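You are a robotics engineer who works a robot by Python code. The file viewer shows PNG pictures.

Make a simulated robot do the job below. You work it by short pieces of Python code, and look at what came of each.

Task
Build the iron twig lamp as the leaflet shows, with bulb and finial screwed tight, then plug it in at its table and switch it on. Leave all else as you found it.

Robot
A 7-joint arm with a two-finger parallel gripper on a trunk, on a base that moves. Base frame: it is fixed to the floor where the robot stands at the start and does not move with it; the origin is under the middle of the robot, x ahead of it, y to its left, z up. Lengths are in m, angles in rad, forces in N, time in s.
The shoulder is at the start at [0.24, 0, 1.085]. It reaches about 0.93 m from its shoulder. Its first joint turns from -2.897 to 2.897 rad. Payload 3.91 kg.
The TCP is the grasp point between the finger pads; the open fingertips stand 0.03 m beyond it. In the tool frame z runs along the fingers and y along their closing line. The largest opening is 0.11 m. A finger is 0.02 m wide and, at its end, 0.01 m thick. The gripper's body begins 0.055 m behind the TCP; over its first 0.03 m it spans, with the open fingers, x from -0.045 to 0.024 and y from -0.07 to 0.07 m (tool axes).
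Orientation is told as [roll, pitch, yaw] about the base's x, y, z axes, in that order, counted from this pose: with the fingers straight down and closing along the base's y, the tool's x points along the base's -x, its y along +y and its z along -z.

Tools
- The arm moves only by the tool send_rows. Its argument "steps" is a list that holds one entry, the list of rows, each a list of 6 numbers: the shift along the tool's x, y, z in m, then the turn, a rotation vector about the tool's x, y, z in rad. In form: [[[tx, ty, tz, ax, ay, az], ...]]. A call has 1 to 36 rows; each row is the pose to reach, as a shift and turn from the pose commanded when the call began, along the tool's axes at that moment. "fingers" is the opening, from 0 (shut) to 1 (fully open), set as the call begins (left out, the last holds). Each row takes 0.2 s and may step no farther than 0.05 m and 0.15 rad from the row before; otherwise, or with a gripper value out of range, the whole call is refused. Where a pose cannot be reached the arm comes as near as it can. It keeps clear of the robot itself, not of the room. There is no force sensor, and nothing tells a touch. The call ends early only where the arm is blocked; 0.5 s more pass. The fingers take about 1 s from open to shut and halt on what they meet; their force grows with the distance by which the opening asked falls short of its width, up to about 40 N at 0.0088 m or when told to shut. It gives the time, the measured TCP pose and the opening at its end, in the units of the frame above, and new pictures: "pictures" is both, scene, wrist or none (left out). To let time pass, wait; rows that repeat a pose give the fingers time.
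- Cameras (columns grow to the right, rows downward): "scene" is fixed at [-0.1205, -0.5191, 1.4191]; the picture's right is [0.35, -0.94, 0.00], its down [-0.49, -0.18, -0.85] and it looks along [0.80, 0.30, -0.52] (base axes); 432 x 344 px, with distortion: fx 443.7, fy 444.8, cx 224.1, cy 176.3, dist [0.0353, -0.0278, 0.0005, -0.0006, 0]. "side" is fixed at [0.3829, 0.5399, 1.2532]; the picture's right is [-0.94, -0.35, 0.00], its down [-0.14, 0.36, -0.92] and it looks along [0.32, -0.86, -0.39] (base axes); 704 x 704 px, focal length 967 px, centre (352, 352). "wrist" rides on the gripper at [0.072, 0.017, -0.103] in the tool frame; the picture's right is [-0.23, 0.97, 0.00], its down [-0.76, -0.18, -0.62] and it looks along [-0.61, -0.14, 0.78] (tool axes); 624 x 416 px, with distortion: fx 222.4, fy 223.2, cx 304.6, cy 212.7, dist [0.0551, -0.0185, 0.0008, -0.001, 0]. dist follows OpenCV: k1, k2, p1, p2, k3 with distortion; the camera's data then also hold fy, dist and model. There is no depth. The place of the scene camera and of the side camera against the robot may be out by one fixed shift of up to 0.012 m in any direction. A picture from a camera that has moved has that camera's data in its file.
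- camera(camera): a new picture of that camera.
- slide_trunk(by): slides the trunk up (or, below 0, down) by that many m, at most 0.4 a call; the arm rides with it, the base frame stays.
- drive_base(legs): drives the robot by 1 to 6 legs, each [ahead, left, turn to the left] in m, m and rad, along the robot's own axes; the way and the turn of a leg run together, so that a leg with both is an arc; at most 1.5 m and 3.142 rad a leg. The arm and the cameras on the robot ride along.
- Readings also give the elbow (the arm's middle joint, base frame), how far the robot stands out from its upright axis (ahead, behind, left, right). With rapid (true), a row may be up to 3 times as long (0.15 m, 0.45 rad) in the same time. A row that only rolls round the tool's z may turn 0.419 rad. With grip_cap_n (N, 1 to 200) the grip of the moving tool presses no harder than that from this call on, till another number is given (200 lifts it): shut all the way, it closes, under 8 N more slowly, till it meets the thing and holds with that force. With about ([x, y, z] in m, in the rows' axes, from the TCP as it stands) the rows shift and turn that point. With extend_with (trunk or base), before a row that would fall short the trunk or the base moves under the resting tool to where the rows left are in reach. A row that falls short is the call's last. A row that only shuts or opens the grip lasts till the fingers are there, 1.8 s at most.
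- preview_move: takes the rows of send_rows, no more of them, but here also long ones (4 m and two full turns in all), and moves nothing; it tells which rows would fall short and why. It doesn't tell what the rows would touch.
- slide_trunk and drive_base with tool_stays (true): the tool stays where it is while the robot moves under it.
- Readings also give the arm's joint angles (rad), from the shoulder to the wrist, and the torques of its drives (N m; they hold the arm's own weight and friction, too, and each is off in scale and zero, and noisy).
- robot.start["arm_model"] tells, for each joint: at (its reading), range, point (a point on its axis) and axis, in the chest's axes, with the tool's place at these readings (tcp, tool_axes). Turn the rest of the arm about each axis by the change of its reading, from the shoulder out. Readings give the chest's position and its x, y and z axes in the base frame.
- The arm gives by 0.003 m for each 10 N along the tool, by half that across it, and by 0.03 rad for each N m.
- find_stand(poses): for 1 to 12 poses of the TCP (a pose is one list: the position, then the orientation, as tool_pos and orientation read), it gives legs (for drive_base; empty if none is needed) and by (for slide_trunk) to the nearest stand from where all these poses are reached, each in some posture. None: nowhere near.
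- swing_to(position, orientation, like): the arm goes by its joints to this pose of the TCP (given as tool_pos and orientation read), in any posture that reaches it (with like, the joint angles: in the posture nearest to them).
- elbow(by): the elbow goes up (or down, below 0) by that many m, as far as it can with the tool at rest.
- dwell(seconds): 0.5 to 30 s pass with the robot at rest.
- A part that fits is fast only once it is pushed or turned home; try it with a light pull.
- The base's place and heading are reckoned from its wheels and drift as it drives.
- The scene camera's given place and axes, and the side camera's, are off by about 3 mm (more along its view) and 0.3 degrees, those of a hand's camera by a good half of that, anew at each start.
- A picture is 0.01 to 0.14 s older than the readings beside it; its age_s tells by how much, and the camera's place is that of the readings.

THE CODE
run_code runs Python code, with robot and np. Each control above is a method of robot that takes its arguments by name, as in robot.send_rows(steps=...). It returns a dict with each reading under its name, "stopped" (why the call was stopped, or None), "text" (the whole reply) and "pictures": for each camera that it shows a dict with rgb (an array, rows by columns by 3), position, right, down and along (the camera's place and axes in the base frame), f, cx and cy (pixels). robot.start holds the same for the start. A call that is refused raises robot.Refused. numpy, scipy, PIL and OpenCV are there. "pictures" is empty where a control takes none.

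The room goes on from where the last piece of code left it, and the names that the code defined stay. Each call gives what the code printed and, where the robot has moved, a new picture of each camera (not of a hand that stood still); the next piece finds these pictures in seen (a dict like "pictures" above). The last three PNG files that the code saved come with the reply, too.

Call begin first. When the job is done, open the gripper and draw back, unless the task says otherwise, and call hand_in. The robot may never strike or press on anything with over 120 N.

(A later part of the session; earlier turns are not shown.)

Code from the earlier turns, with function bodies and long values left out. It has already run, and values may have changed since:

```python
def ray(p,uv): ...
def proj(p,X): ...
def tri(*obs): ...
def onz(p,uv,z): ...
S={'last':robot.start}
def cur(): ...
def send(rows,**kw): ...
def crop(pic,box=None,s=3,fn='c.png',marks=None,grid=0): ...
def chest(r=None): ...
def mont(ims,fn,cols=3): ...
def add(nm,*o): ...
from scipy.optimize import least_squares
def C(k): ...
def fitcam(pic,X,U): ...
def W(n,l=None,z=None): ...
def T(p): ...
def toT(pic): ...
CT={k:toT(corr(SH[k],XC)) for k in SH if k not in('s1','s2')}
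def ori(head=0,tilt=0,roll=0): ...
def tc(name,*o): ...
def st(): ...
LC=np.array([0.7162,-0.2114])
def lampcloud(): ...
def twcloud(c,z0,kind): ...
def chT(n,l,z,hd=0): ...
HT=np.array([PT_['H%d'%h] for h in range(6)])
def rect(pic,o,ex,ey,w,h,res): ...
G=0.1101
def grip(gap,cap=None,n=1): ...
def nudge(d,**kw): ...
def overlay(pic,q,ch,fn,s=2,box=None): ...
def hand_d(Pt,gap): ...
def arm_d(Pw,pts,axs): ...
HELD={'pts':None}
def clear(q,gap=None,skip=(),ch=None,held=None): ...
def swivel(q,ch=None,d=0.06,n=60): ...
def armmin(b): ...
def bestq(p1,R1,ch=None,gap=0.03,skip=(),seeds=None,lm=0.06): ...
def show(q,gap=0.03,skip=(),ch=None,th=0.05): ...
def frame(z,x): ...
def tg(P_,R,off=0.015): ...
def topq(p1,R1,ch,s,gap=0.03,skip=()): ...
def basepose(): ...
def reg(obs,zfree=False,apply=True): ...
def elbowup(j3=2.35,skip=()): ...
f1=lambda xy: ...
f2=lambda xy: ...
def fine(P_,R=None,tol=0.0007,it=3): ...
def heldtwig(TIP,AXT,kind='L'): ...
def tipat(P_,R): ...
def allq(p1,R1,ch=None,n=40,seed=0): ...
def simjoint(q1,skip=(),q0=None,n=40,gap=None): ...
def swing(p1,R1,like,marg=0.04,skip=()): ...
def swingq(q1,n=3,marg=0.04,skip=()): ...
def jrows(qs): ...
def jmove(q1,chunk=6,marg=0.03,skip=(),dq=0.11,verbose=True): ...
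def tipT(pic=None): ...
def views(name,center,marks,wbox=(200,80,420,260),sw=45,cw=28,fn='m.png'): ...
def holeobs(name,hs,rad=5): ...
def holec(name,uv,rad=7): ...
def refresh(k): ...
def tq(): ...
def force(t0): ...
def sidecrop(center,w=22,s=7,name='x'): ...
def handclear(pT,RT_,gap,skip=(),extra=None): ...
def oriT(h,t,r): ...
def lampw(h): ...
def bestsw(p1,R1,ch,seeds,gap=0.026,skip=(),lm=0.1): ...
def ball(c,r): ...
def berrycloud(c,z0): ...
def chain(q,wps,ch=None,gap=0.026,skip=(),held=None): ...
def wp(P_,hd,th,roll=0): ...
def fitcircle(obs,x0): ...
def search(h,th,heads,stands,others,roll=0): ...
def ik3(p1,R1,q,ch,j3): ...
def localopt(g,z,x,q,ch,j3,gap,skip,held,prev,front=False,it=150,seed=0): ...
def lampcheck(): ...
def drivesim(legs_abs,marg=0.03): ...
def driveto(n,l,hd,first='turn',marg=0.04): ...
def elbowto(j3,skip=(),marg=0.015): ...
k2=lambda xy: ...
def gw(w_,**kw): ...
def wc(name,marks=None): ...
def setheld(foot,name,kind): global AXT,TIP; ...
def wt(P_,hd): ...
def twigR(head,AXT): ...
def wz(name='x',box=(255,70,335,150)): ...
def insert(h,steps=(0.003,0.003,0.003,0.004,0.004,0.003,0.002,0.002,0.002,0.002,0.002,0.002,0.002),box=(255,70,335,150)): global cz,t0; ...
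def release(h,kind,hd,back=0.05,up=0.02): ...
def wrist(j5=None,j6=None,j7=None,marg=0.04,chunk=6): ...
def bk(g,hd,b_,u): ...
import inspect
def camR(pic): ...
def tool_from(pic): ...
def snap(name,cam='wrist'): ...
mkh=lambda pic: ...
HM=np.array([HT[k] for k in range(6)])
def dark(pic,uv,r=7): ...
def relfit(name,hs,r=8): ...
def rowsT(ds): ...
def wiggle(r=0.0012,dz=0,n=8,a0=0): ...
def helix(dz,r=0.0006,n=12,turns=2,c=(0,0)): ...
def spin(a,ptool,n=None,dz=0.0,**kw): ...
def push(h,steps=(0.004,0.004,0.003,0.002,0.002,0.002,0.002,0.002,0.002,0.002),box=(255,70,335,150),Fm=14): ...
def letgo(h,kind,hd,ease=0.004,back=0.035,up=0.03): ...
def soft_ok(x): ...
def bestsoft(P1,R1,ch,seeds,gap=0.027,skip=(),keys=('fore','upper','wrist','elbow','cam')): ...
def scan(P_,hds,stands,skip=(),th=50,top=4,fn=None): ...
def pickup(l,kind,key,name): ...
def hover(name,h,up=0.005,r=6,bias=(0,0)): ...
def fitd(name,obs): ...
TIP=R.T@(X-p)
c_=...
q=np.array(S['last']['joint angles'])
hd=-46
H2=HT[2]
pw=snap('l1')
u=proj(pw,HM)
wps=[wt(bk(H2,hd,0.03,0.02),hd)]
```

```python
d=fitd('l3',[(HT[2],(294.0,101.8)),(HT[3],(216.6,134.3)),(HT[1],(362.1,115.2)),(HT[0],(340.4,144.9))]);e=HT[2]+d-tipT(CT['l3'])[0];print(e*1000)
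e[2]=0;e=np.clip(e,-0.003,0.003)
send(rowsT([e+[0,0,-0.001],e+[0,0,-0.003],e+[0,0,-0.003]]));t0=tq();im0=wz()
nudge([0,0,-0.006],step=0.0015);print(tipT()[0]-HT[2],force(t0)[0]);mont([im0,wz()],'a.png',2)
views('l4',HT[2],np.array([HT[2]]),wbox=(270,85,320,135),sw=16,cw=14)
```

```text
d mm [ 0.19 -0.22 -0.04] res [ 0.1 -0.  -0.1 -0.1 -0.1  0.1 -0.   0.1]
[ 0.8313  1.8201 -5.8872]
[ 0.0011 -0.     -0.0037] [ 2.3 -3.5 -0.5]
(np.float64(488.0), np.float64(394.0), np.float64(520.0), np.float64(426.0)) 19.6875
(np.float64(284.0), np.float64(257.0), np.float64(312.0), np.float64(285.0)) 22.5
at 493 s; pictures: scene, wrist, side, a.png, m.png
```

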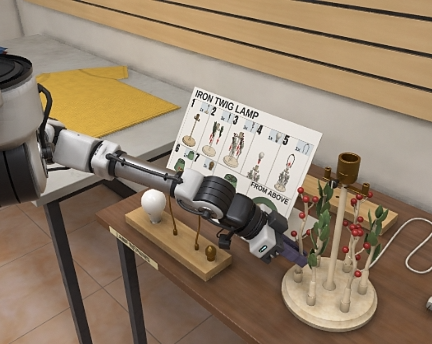

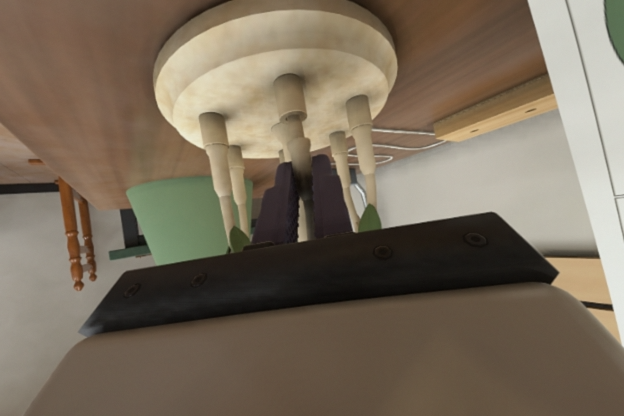

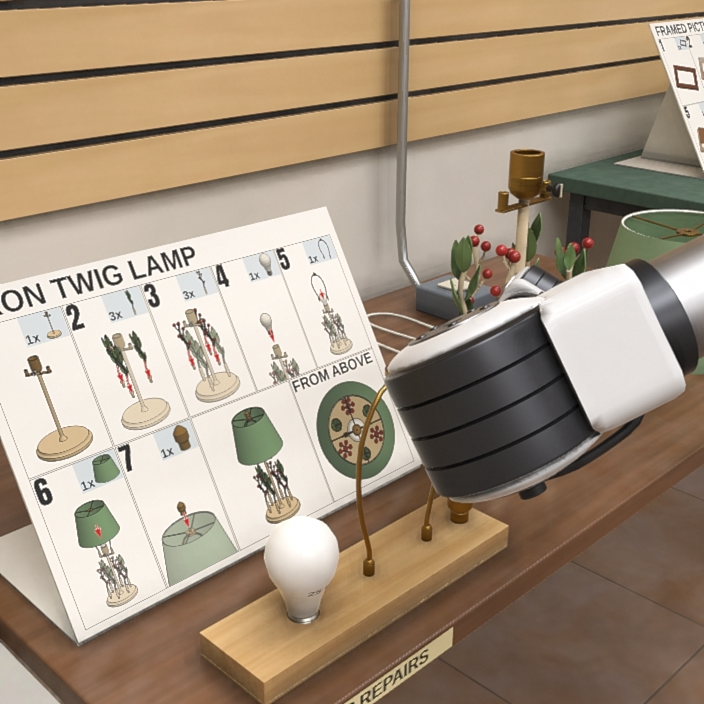

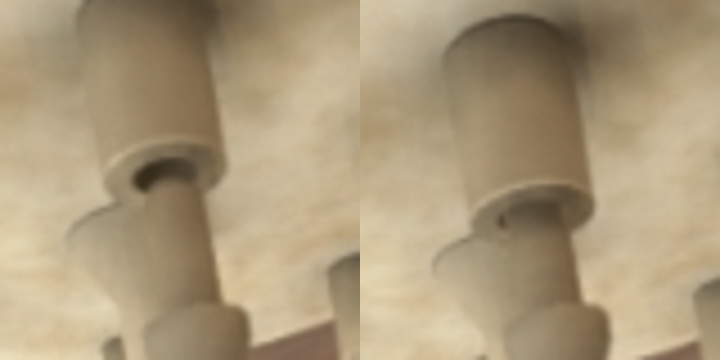

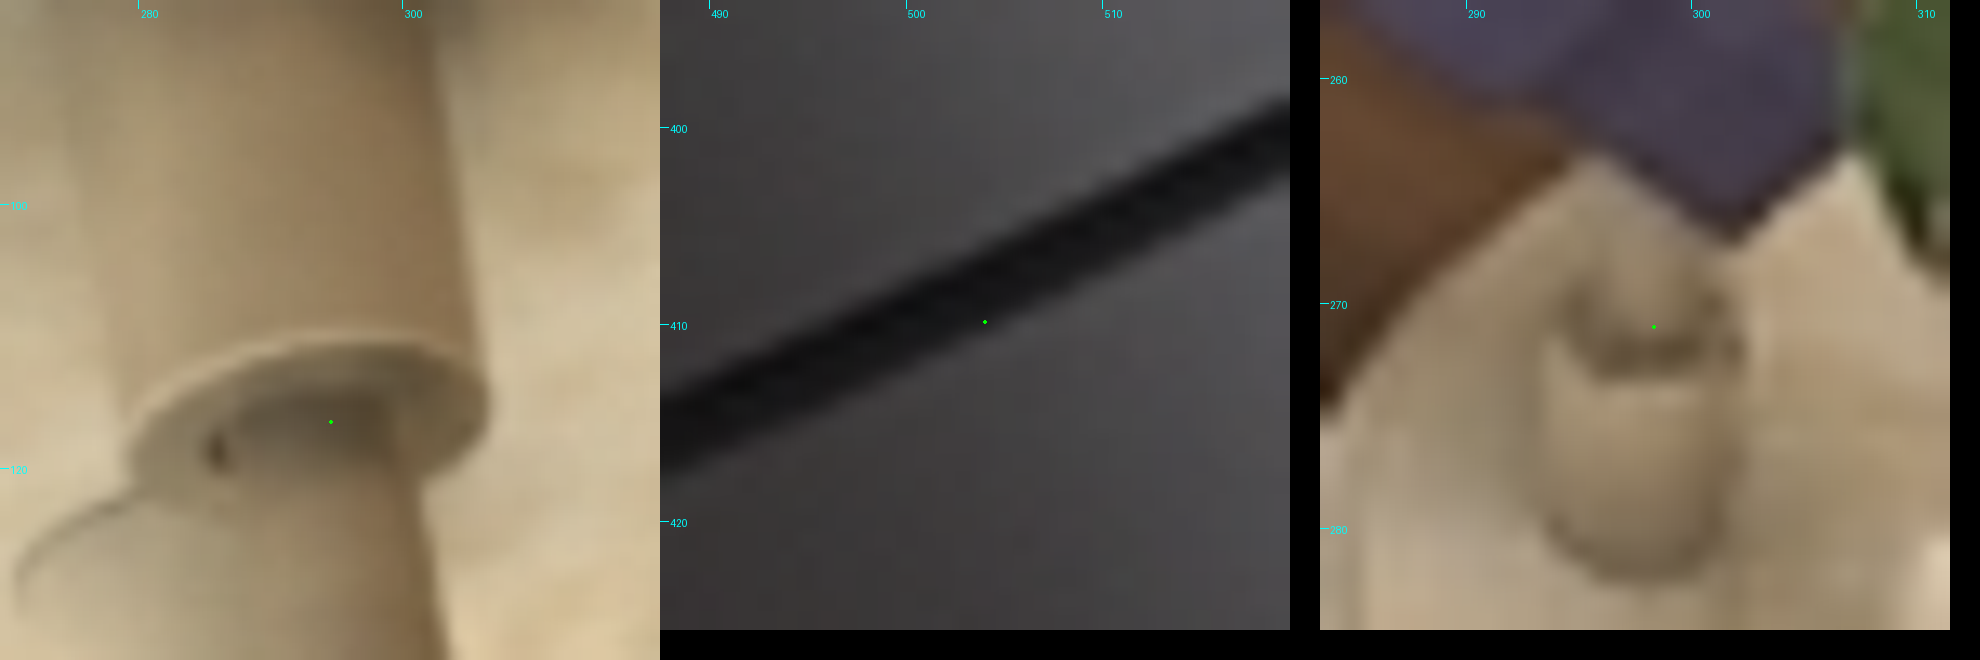

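```python
nudge([0.0001,-0.0006,0]);push(2)
```

```text
0.004 [ 0.0011 -0.0003 -0.006 ] [ 0.7 -3.4 -0.5] (0.045, 'harp')
0.008 [ 0.0011 -0.001  -0.0106] [ 2.2 -5.1  0.7] (0.043, 'harp')
0.011 [ 0.0021 -0.0016 -0.0132] [ 1.6 -3.9  1.1] (0.042, 'harp')
0.013 [ 0.0022 -0.0019 -0.0155] [ 2.3 -5.2  0.2] (0.04, 'harp')
0.015 [ 0.0017 -0.0005 -0.0172] [ 2.5 -5.1 -0.1] (0.04, 'harp')
0.017 [ 0.0016 -0.0007 -0.0176] [ 2.9 -6.   2.6] (0.04, 'harp')
0.019 [ 0.0018 -0.0021 -0.0177] [ 2.8 -4.9  8.7] (0.04, 'harp')
0.021 [ 0.0019 -0.0023 -0.0178] [ 3.8 -5.1 12.8] (0.039, 'harp')
0.023 [ 0.002  -0.0023 -0.0178] [ 4.2 -4.7 17.5] (0.039, 'harp')
at 498 s; pictures: scene, wrist, side, m.png
```

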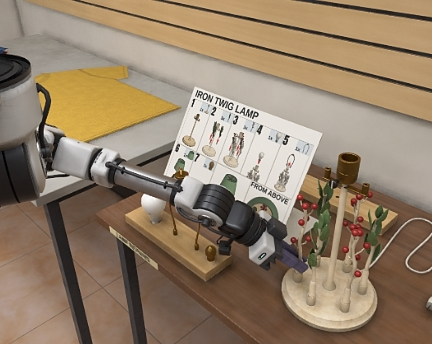

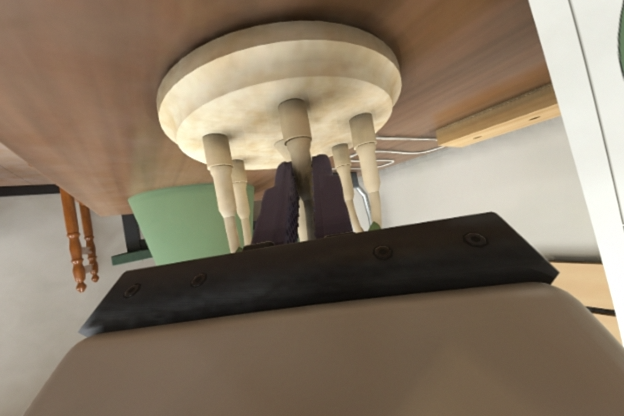

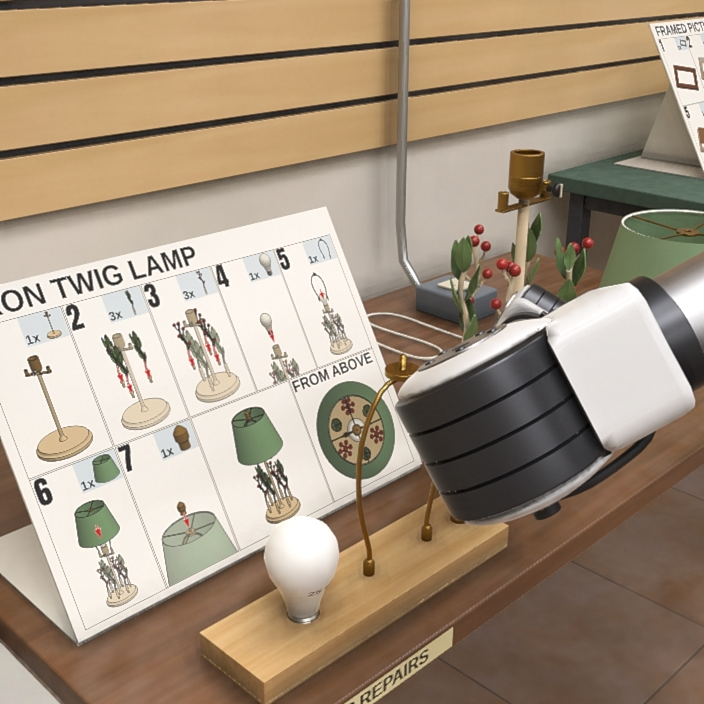

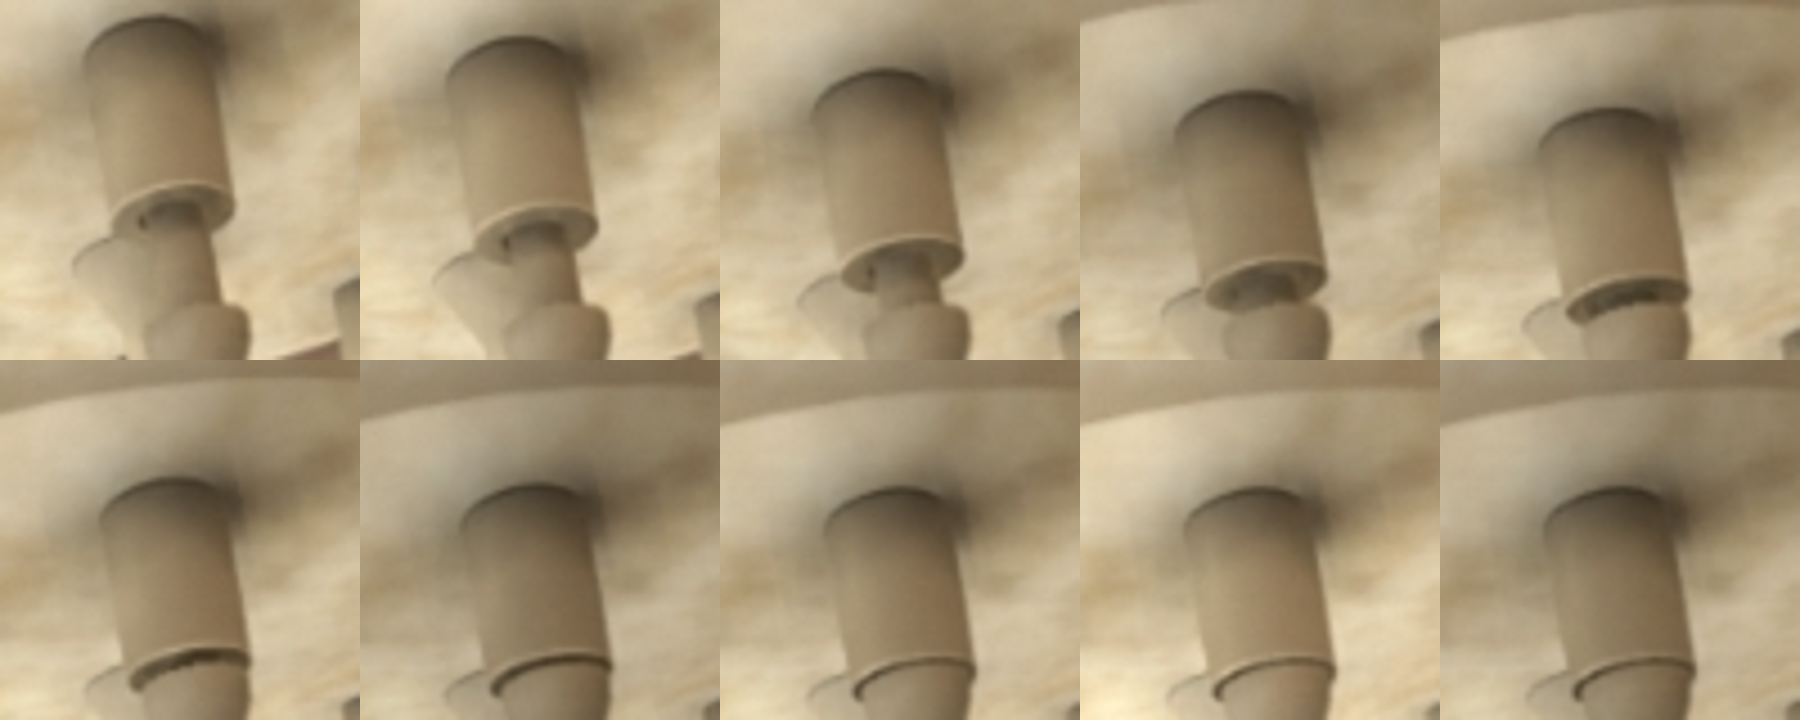

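```python
im=letgo(2,'B',-46,ease=0.006,back=0.035,up=0.025);crop(CT['x'],(210,60,390,160),7,'a.png',None,10)
p,R=cur();P0=T(p);print(P0)
gw((P0+[-0.017,0.012,0.03],R),marg=0.008,step=0.015)
gw((np.array([0.635,-0.105,0.96]),ori(-38,50,0)),marg=0.012)
gw((np.array([0.66,-0.08,1.10]),ori(-25,45,0)),marg=0.02)
lampcheck()
```

```text
[ 3.4 -5.6  2.6]
[ 0.652 -0.122  0.827] [-1.253, 1.283, 2.073, 2.25, -0.585, -0.581, -0.572] {}
[ 0.6523 -0.1224  0.8274]
[ 0.634 -0.109  0.858] [-1.304, 1.368, 2.049, 2.349, -0.627, -0.59, -0.6] {'finger': (0.018, 'T2')}
[ 0.636 -0.106  0.958] [-1.302, 1.457, 1.796, 2.499, -0.757, -0.817, -0.773] {'finger': (0.017, 'T2')}
[ 0.66  -0.081  1.1  ] [-1.251, 1.723, 1.33, 2.445, -1.257, -1.065, -0.916] {}
[('socket', 0, 0, 0.78), ('base', 0, 0, 0.99), ('leaflet', 0, 0, 1.0), ('rack1', 0, 0, 1.0)]
at 505 s; pictures: scene, wrist, side, a.png
```

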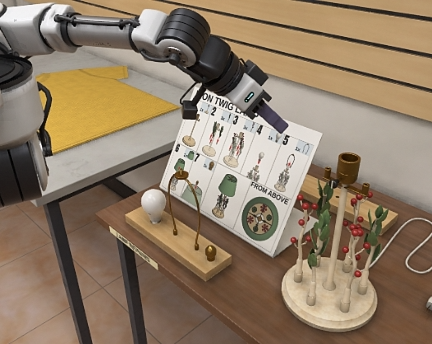

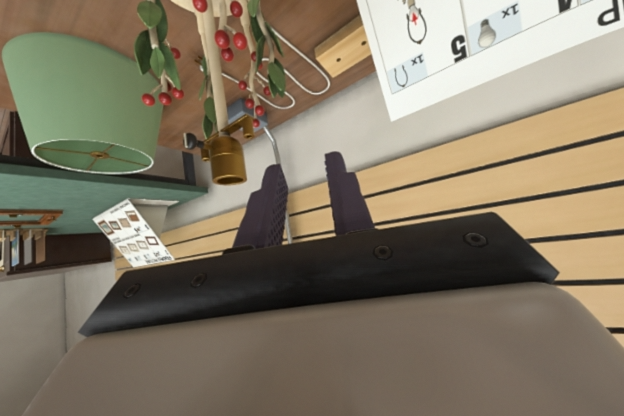

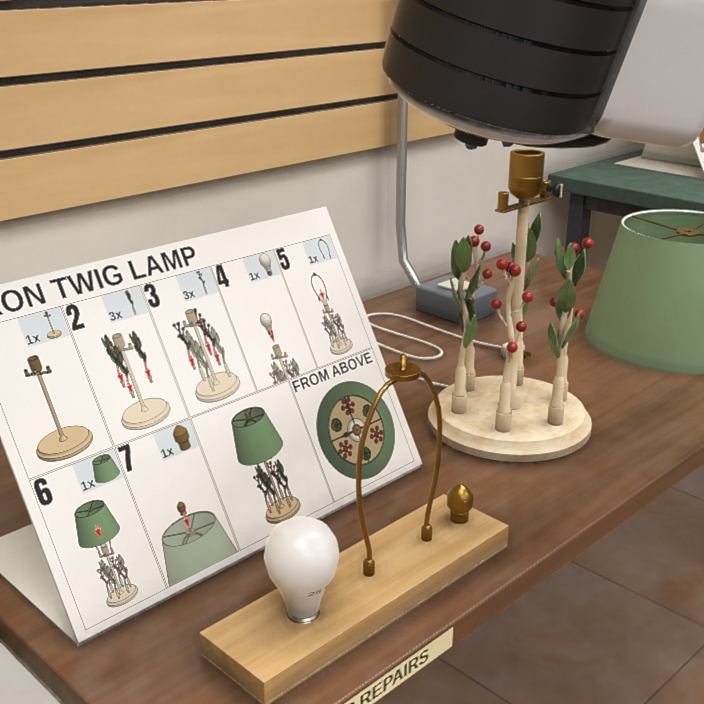

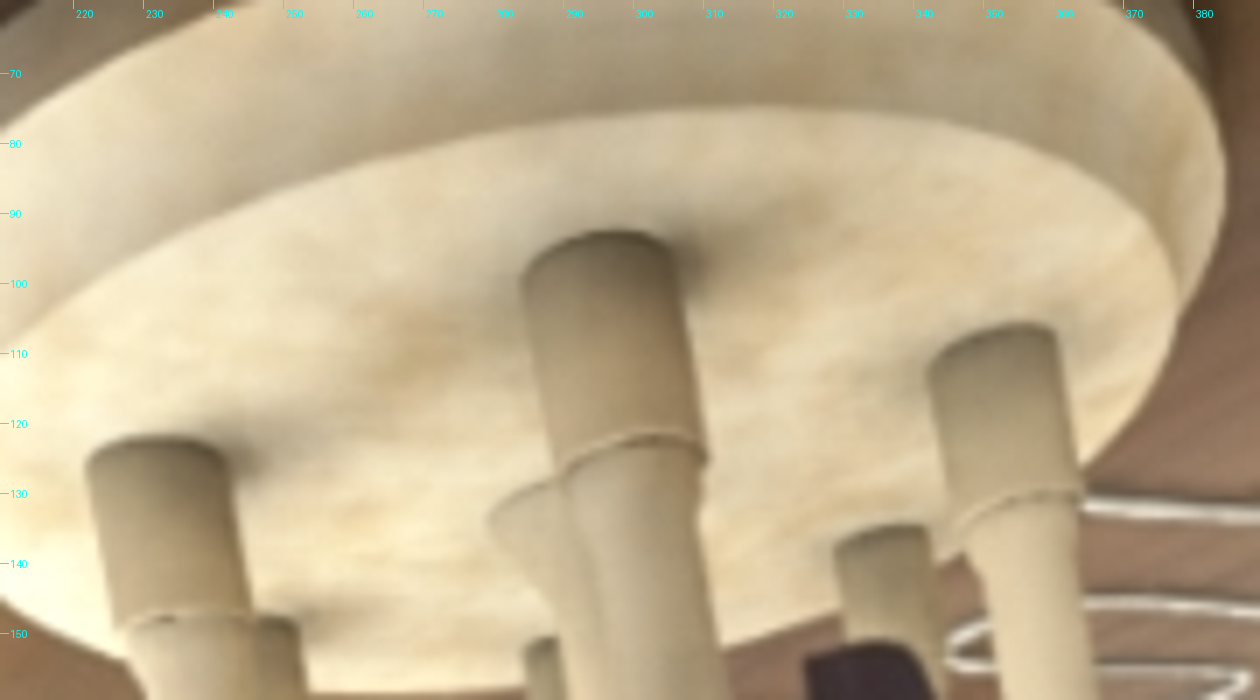

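```python
q=np.array(S['last']['joint angles']);print(basepose(),chest()[0])
for hd in(-90,0):
    print('hd',hd)
    qs=chain(q,[(np.array([0.70,-0.16,1.14]),ori(hd*0.6,20,0)),(np.array([LC[0],LC[1],1.13]),ori(hd,0,0)),(np.array([0.63,0.1,1.08]),ori(-90,0,0)),(np.array([0.603,0.22,0.95]),ori(-90,0,0)),(np.array([0.603,0.22,0.80]),ori(-90,0,0))],gap=0.09,skip=['bulb'])
ps=snap('s1','side');pc=snap('s1c','scene')
mont([crop(ps,(250,500,360,640),6,None,None,10),crop(pc,(125,175,185,240),12,None,None,10)],'m.png',2)
```

```text
(np.float64(-0.013417551183451386), np.float64(-0.030048139109318618), np.float64(0.013653363932906393)) [ 0.1028 -0.067   1.1591]
hd -90
ok   [ 0.7  -0.16  1.14] [-0.82  1.87  1.32  1.92 -1.87 -1.35 -0.21] elb [0.48 0.21 1.27] {}
ok   [ 0.716 -0.211  1.13 ] [-0.47  1.91  1.45  1.6  -1.92 -1.68  0.41] elb [0.54 0.1  1.28] {}
ok   [0.63 0.1  1.08] [-1.33  1.75  1.34  2.04 -1.84 -1.69  0.84] elb [0.34 0.31 1.23] {}
ok   [0.603 0.22  0.95 ] [-1.57  1.57  1.58  2.01 -1.56 -1.56  1.14] elb [0.26 0.34 1.16] {}
ok   [0.603 0.22  0.8  ] [-1.55  1.38  1.85  1.91 -1.3  -1.38  1.16] elb [0.27 0.33 1.08] {'finger': (0.028, 'rack1'), 'body': (0.022, 'harp'), 'wrist': (0.031, 'harp')}
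hd 0
ok   [ 0.7  -0.16  1.14] [-0.74  1.99  1.37  1.96 -1.7  -1.48 -1.28] elb [0.49 0.17 1.31] {}
ok   [ 0.716 -0.211  1.13 ] [-0.47  1.94  1.47  1.6  -1.94 -1.66 -1.15] elb [0.54 0.1  1.29] {}
ok   [0.63 0.1  1.08] [-1.29  1.62  1.26  2.04 -1.76 -1.83  0.81] elb [0.36 0.31 1.19] {}
ok   [0.603 0.22  0.95 ] [-1.56  1.43  1.49  2.01 -1.48 -1.7   1.15] elb [0.26 0.33 1.11] {}
ok   [0.603 0.22  0.8  ] [-1.58  1.26  1.76  1.91 -1.21 -1.51  1.2 ] elb [0.26 0.32 1.04] {'finger': (0.028, 'rack1'), 'body': (0.022, 'harp'), 'wrist': (0.031, 'harp')}
at 505 s; pictures: m.png
```

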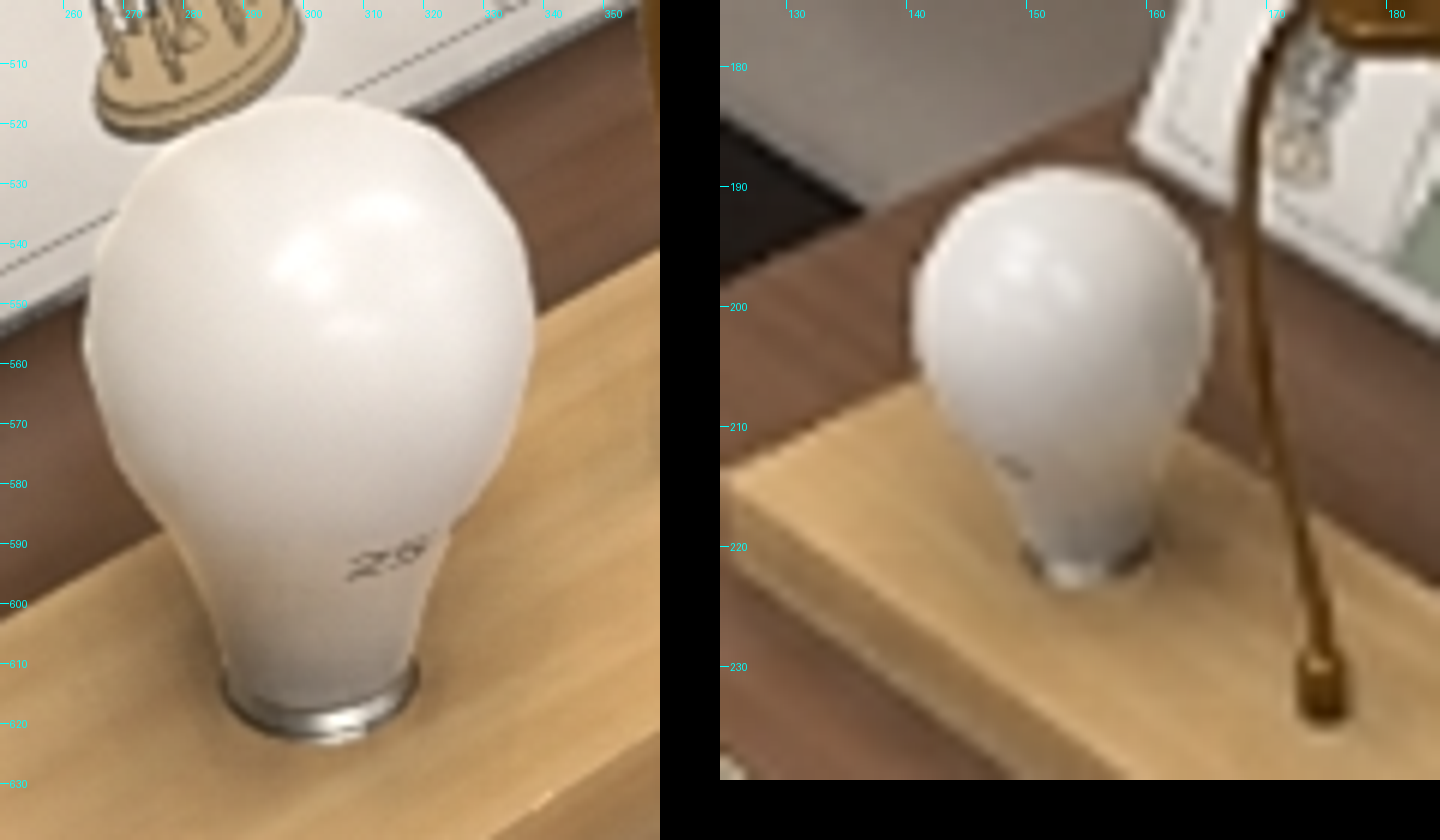

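```python
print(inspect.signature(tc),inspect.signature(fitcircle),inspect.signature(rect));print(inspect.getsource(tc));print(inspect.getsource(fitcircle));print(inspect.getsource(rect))
BC=tri([(CT['s1'],(300.9,553.0)),(CT['s1c'],(153.0,201.0))]) if 'obs' in inspect.signature(tri).parameters or len(inspect.signature(tri).parameters)==1 else None
print(BC)
gw((np.array([0.70,-0.16,1.14]),ori(-54,20,0)),marg=0.03,fingers=0.09/G)
gw((np.array([LC[0],LC[1],1.125]),ori(-90,0,0)),marg=0.03);robot.dwell(seconds=0.5)
pw=snap('so1');SK=np.array([[LC[0]+0.02*np.cos(a),LC[1]+0.02*np.sin(a),1.043] for a in np.linspace(0,2*np.pi,12,endpoint=False)]+[[LC[0],LC[1]+s*0.038,1.008] for s in(-1,1)])
u=proj(pw,SK);c_=u.mean(0);crop(pw,(c_[0]-70,c_[1]-70,c_[0]+70,c_[1]+50),8,'m.png',u,10)
```

```text
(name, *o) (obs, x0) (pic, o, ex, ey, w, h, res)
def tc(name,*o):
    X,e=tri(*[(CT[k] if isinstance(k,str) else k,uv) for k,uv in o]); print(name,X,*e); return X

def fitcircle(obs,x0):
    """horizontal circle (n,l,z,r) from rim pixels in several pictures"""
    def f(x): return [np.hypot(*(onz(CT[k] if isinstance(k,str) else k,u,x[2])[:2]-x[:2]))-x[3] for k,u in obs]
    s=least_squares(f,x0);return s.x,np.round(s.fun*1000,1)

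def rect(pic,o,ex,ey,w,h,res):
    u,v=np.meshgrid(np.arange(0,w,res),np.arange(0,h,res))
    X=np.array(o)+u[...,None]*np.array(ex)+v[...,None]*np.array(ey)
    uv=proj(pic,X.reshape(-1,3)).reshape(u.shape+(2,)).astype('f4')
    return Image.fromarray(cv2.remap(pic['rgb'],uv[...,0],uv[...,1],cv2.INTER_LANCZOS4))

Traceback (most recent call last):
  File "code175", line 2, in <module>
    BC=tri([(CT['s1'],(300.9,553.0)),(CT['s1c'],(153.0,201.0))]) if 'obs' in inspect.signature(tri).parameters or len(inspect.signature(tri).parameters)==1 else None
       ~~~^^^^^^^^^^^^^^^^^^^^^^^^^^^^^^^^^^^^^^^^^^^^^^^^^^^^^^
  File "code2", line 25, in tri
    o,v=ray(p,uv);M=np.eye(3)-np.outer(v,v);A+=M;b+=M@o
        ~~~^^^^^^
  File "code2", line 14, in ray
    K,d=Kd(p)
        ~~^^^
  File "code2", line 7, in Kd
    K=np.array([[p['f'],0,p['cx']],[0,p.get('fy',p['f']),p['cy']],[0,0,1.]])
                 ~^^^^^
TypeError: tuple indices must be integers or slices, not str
at 505 s; pictures: none, as the robot has not moved
```

```python
BC=tc('globe',('s1',(300.9,553.0)),('s1c',(153.0,201.0)));print('r',37.5/967*np.linalg.norm(BC-CT['s1']['position']))
BF=tc('foot',('s1',(302.8,613.0)),('s1c',(155.2,219.7)))
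gw((np.array([0.70,-0.16,1.14]),ori(-54,20,0)),marg=0.03,fingers=0.09/G)
gw((np.array([LC[0],LC[1],1.125]),ori(-90,0,0)),marg=0.03);robot.dwell(seconds=0.5)
pw=snap('so1');SK=np.array([[LC[0]+0.02*np.cos(a),LC[1]+0.02*np.sin(a),1.043] for a in np.linspace(0,2*np.pi,12,endpoint=False)]+[[LC[0],LC[1]+s*0.038,1.008] for s in(-1,1)])
u=proj(pw,SK);c_=u.mean(0);crop(pw,(c_[0]-70,c_[1]-70,c_[0]+70,c_[1]+50),8,'m.png',u,10)
```

```text
globe [0.6022 0.2209 0.7986] [-0.6 -0.8] [-0.1  0.3]
r 0.030436957126017853
foot [0.6022 0.2209 0.7415] [-1.1 -1.6] [-0.3  0.5]
[ 0.701 -0.158  1.139] [-0.822, 1.876, 1.319, 1.909, -1.878, -1.356, -0.201] {}
[ 0.716 -0.213  1.127] [-0.464, 1.911, 1.452, 1.597, -1.916, -1.676, 0.412] {}
at 509 s; pictures: scene, wrist, side, m.png
```

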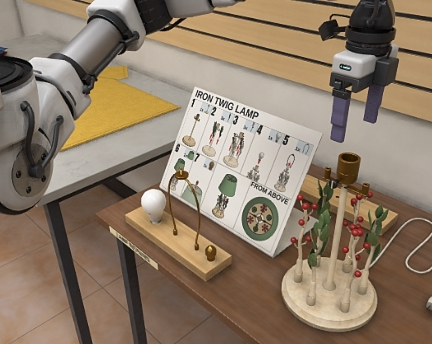

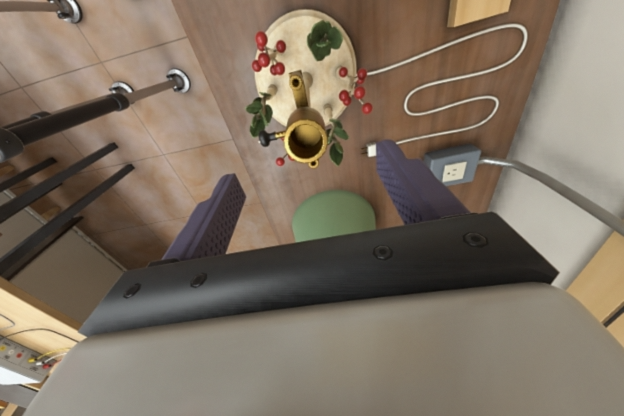

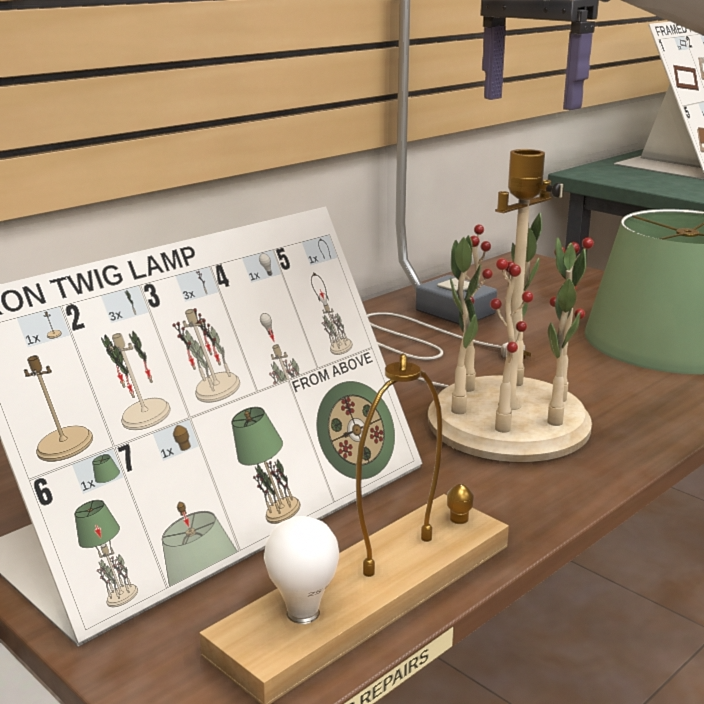

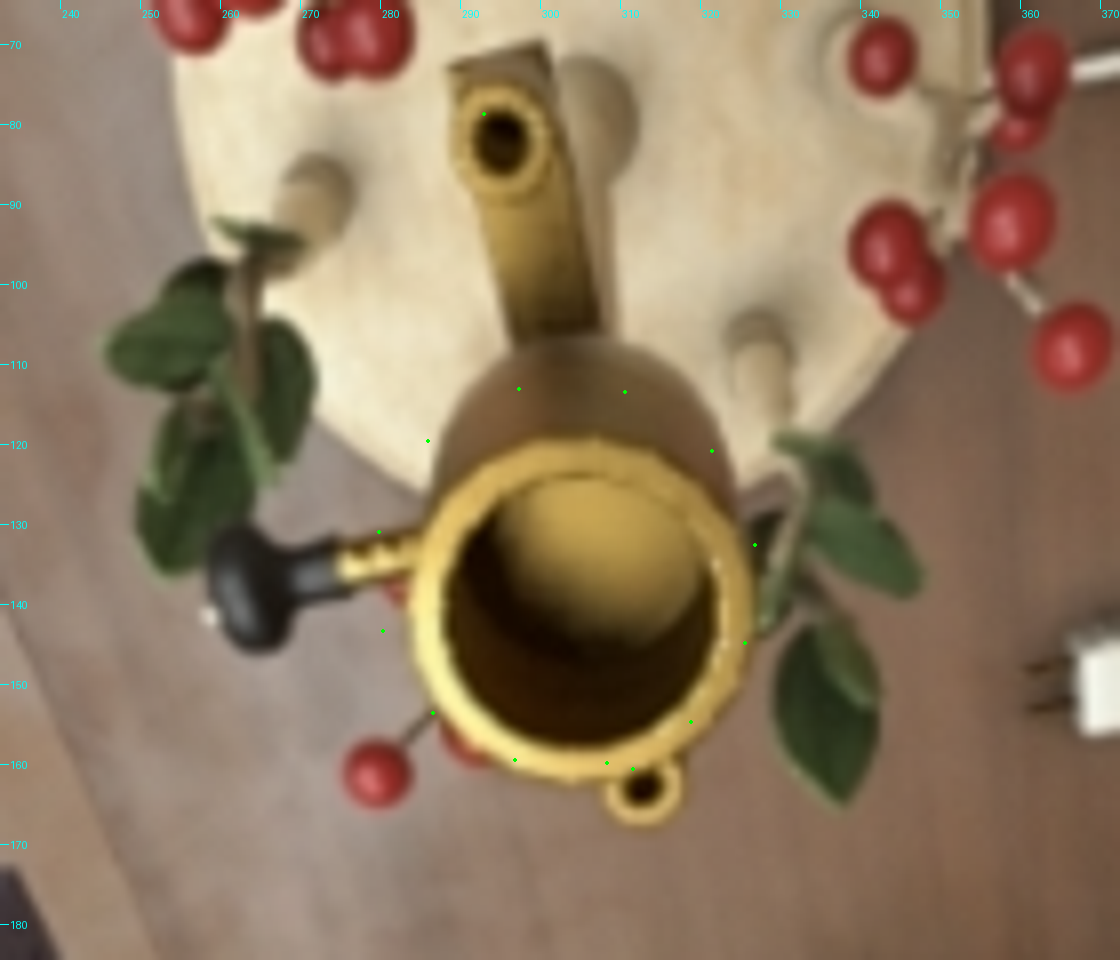

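```python
pw=CT['so1']
a_,b_=onz(pw,(295.1,82.0),1.008),onz(pw,(312.7,162.6),1.008);print(a_,b_,np.linalg.norm(a_-b_),(a_+b_)/2)
for z in(1.041,1.043,1.045,1.047):
    print(z,fitcircle([('so1',u_) for u_ in[(304,123.6),(288,140),(322,141),(305,157.6),(293,128),(317,152.5)]],[LC[0],LC[1],z,0.014])[0] if False else onz(pw,(305,140.7),z),np.linalg.norm(onz(pw,(288,140),z)-onz(pw,(322,141),z))/2,np.linalg.norm(onz(pw,(283.7,140),z)-onz(pw,(326.6,141),z))/2)
print(tc('sock',('so1',(305,140.7)),('s1',(527.2,152.0)),('s1c',(349.3,156.9))))
print(tc('cupL',('so1',(295.1,82.0)),('k4s',(503.0,192.3))))
print(tc('cupR',('so1',(312.7,162.6)),('k4s',(546.2,181.5))))
```

```text
[ 0.7173 -0.1761  1.008 ] [ 0.7169 -0.2519  1.008 ] 0.07588123098480157 [ 0.7171 -0.214   1.008 ]
1.041 [ 0.717  -0.2146  1.041 ] 0.014499853286332534 0.01829013826465978
1.043 [ 0.7171 -0.2139  1.043 ] 0.014344767606823378 0.01809451293900463
1.045 [ 0.7173 -0.2131  1.045 ] 0.014189681927314218 0.017898887613349488
1.047 [ 0.7175 -0.2124  1.047 ] 0.014034596247805118 0.01770326228769429
sock [ 0.7169 -0.2125  1.0437] [-0.6 -1.2] [ 0.2 -0.5] [0.6 0.2]
[ 0.7169 -0.2125  1.0437]
cupL [ 0.7178 -0.1759  1.0054] [ 0.5 -0.8] [ 0.7 -0.1]
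[ 0.7178 -0.1759  1.0054]
cupR [ 0.717  -0.2529  1.0054] [ 0.2 -0.3] [ 0.4 -0.1]
[ 0.717  -0.2529  1.0054]
at 509 s; pictures: none, as the robot has not moved
```

```python
SOCK=np.array([0.7171,-0.2139,1.043])
gw((np.array([0.63,0.1,1.08]),ori(-90,0,0)),marg=0.03)
gw((np.array([0.602,0.221,0.98]),ori(-90,0,0)),marg=0.02)
gw((np.array([0.602,0.221,0.88]),ori(-90,0,0)),marg=0.015);robot.dwell(seconds=0.5)
def sphere_marks(pic,c,r,n=16):
    v=c-np.array(pic['position']);D=np.linalg.norm(v);v/=D;e1=np.cross(v,[0,1,0.1]);e1/=np.linalg.norm(e1);e2=np.cross(v,e1);s=r/D
    return np.array([c-v*r*s+r*np.sqrt(1-s*s)*(np.cos(a)*e1+np.sin(a)*e2) for a in np.linspace(0,2*np.pi,n,endpoint=False)])
pw=snap('bu1');u=proj(pw,sphere_marks(pw,BC,0.0302));c_=u.mean(0);crop(pw,(c_[0]-70,c_[1]-65,c_[0]+70,c_[1]+55),8,'m.png',u,10)
```

```text
[0.628 0.1   1.077] [-1.335, 1.747, 1.342, 2.04, -1.833, -1.688, 0.838] {}
[0.603 0.223 0.98 ] [-1.567, 1.593, 1.513, 1.997, -1.616, -1.613, 1.148] {}
[0.601 0.219 0.881] [-1.567, 1.459, 1.709, 1.988, -1.414, -1.491, 1.154] {'finger': (0.023, 'bulb'), 'body': (0.032, 'harp')}
at 515 s; pictures: scene, wrist, side, m.png
```

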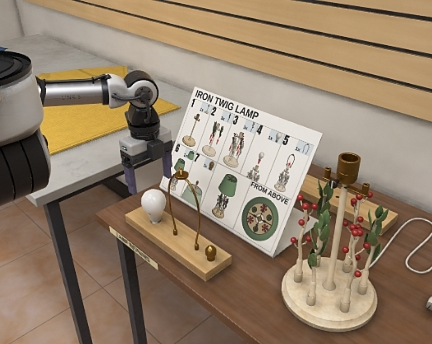

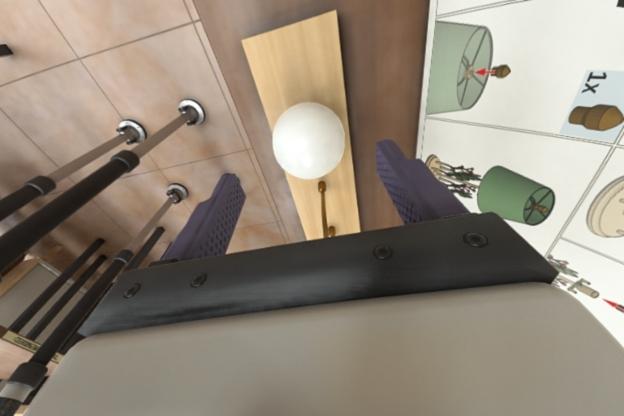

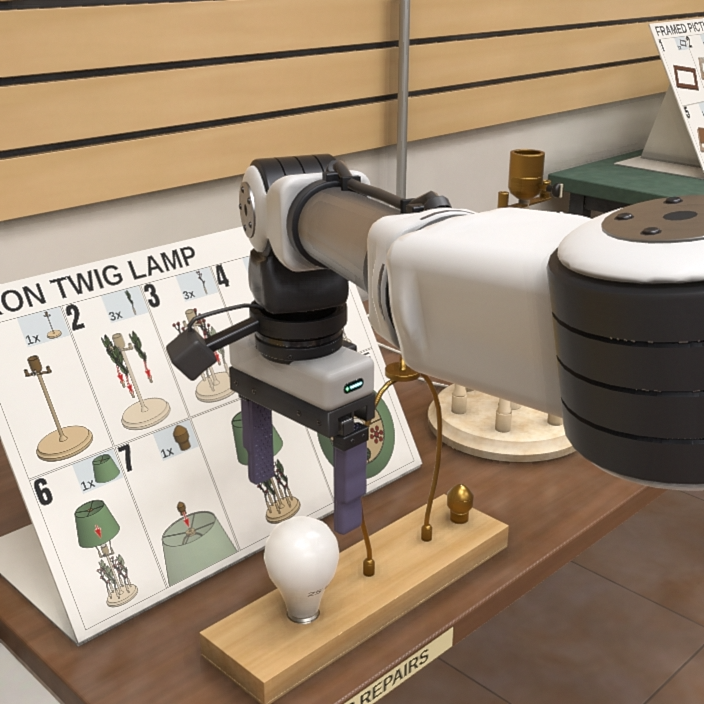

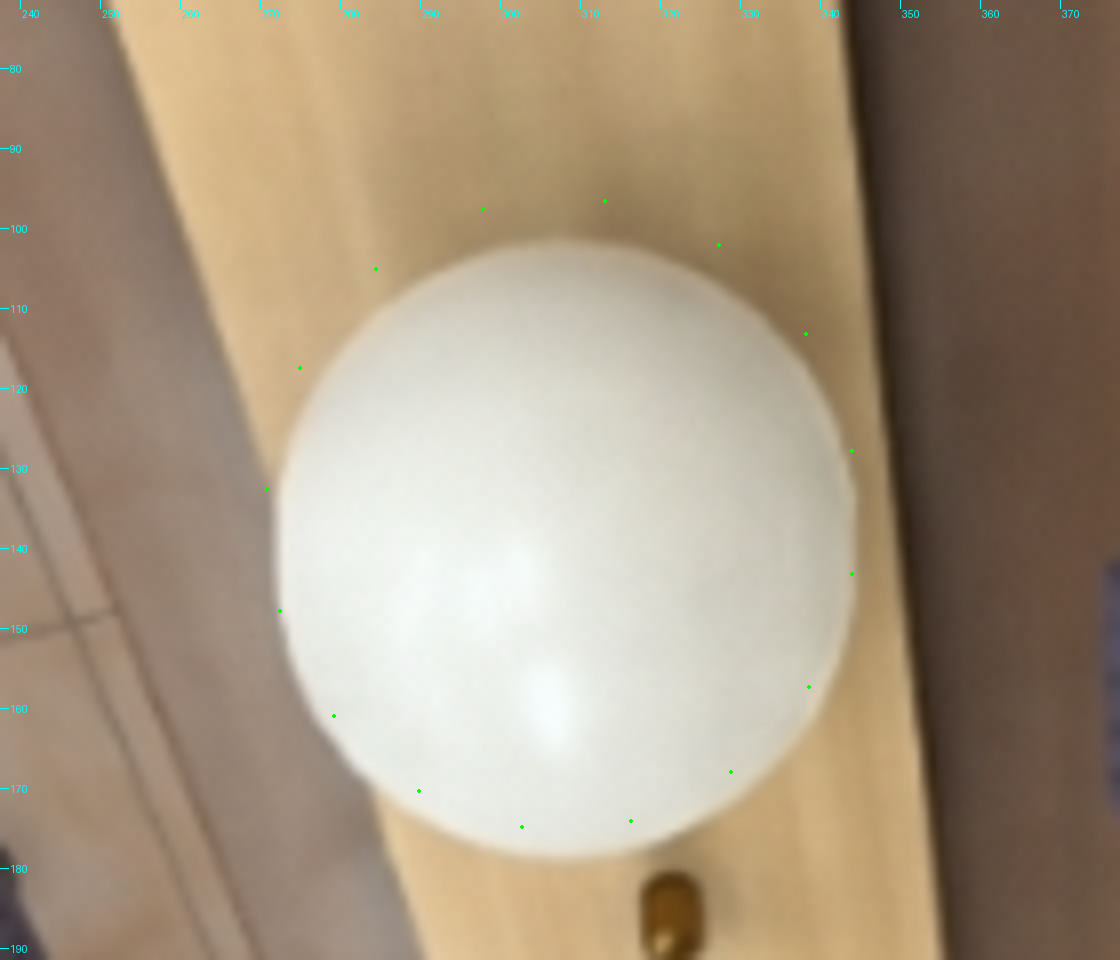

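```python
def fitsphere(name,uvs,c0,r=None,zs=0.001):
    pic=CT[name];o=np.array(pic['position']);V=[np.ravel(ray(pic,u_)[1]) for u_ in uvs]
    f=lambda x:np.r_[[(np.linalg.norm(np.cross(x[:3]-o,v))-x[3])/0.0003 for v in V],(x[2]-c0[2])/zs,0 if r is None else (x[3]-r)/0.0002]
    s=least_squares(f,np.r_[c0,0.03],x_scale=0.001);print('sphere',np.round(s.x,4),np.round(s.fun,1));return s.x
x=fitsphere('bu1',[(308,101.3),(308,178.7),(271.8,141),(344.6,138),(283,168.5),(334,110.5)],BC)
d=x[:3]-CT['bu1']['toolT'][0];print(d,CT['bu1']['toolT'][1][:,2])
nudge([d[0],d[1],-0.03]);robot.dwell(seconds=0.5)
pw=snap('bu2');u=proj(pw,sphere_marks(pw,x[:3],x[3]));c_=u.mean(0);crop(pw,(c_[0]-70,c_[1]-65,c_[0]+70,c_[1]+55),8,'m.png',u,10);print(pw['toolT'][0]-x[:3])
```

```text
sphere [0.602  0.2176 0.7986 0.0303] [-1.2 -0.3 -0.3 -1.1  0.8  2.1  0.   0. ]
[ 0.0028 -0.0012 -0.0814] [ 0.001   0.0002 -1.    ]
[0.0017 0.002  0.0521]
at 516 s; pictures: scene, wrist, side, m.png
```

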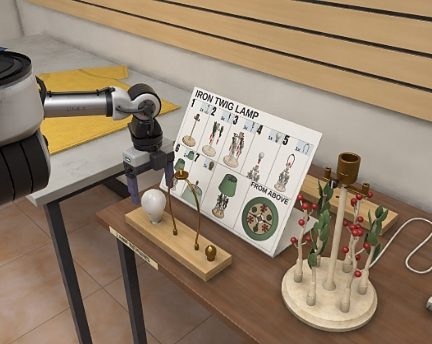

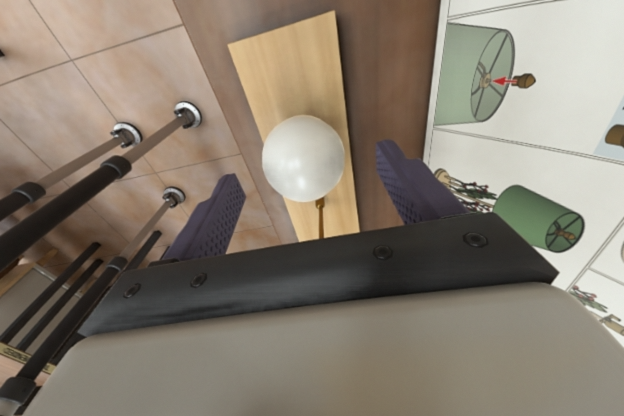

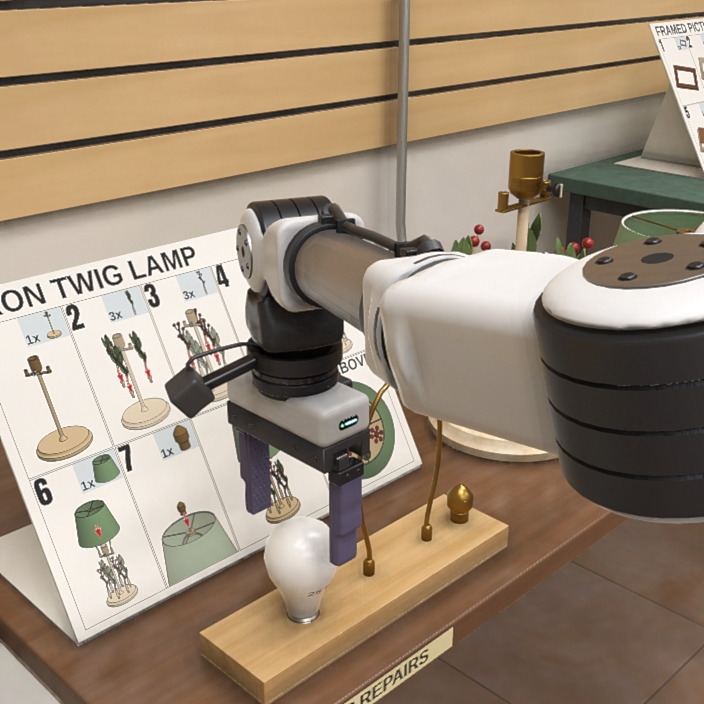

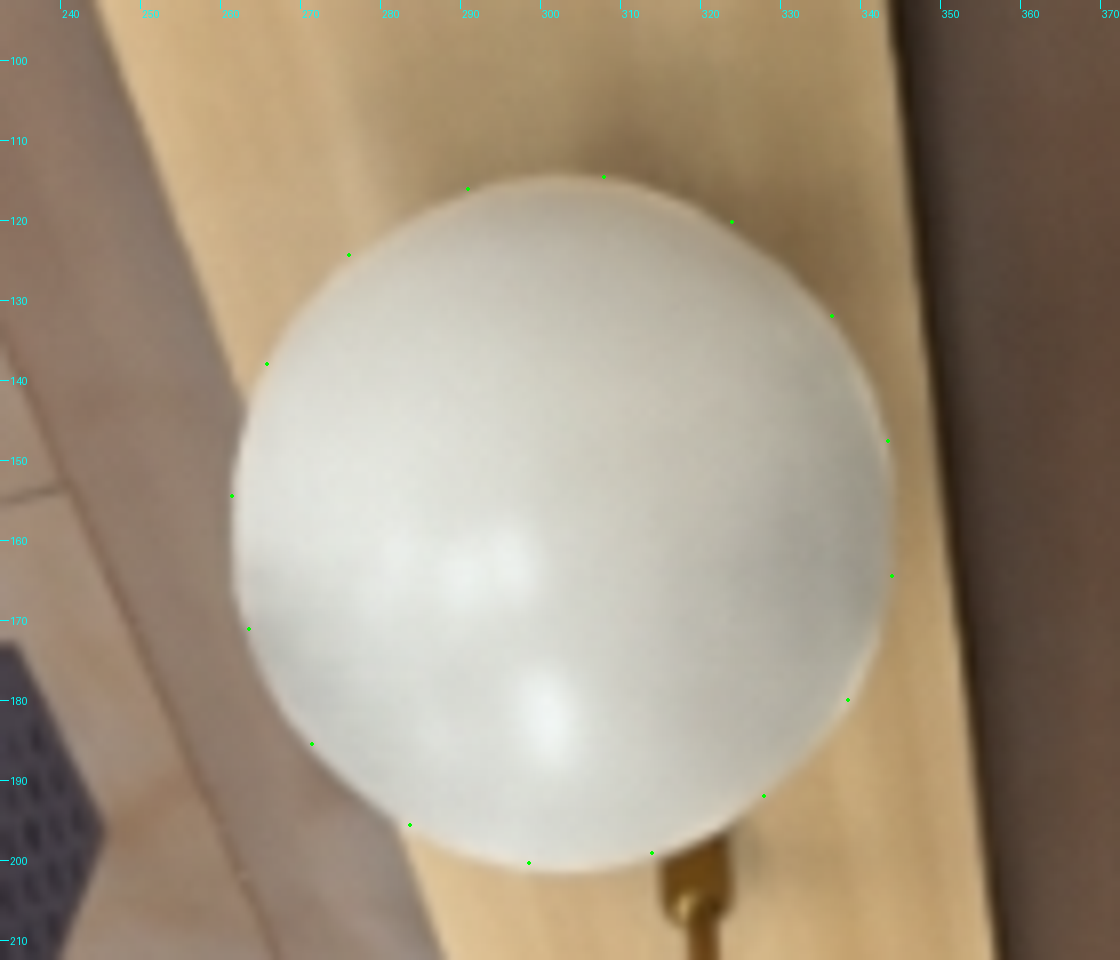

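```python
nudge([-0.0017,-0.0022,-0.01]);nudge([0,0,-0.037],step=0.015);robot.dwell(seconds=0.5)
pw=snap('bu3');u=proj(pw,sphere_marks(pw,x[:3],x[3]));c_=u.mean(0);crop(pw,(c_[0]-110,c_[1]-75,c_[0]+110,c_[1]+55),6,'m.png',u,10);print(pw['toolT'][0]-x[:3],clear(np.array(S['last']['joint angles'])))
```

```text
[-0.0009 -0.0019  0.004 ] {'finger': (0.015, 'bulb'), 'body': (0.017, 'harp'), 'cam': (0.075, 'bulb'), 'wrist': (0.028, 'harp'), 'upper': (0.359, 'harp'), 'elbow': (0.35, 'harp'), 'fore': (0.072, 'harp')}
at 518 s; pictures: scene, wrist, side, m.png
```

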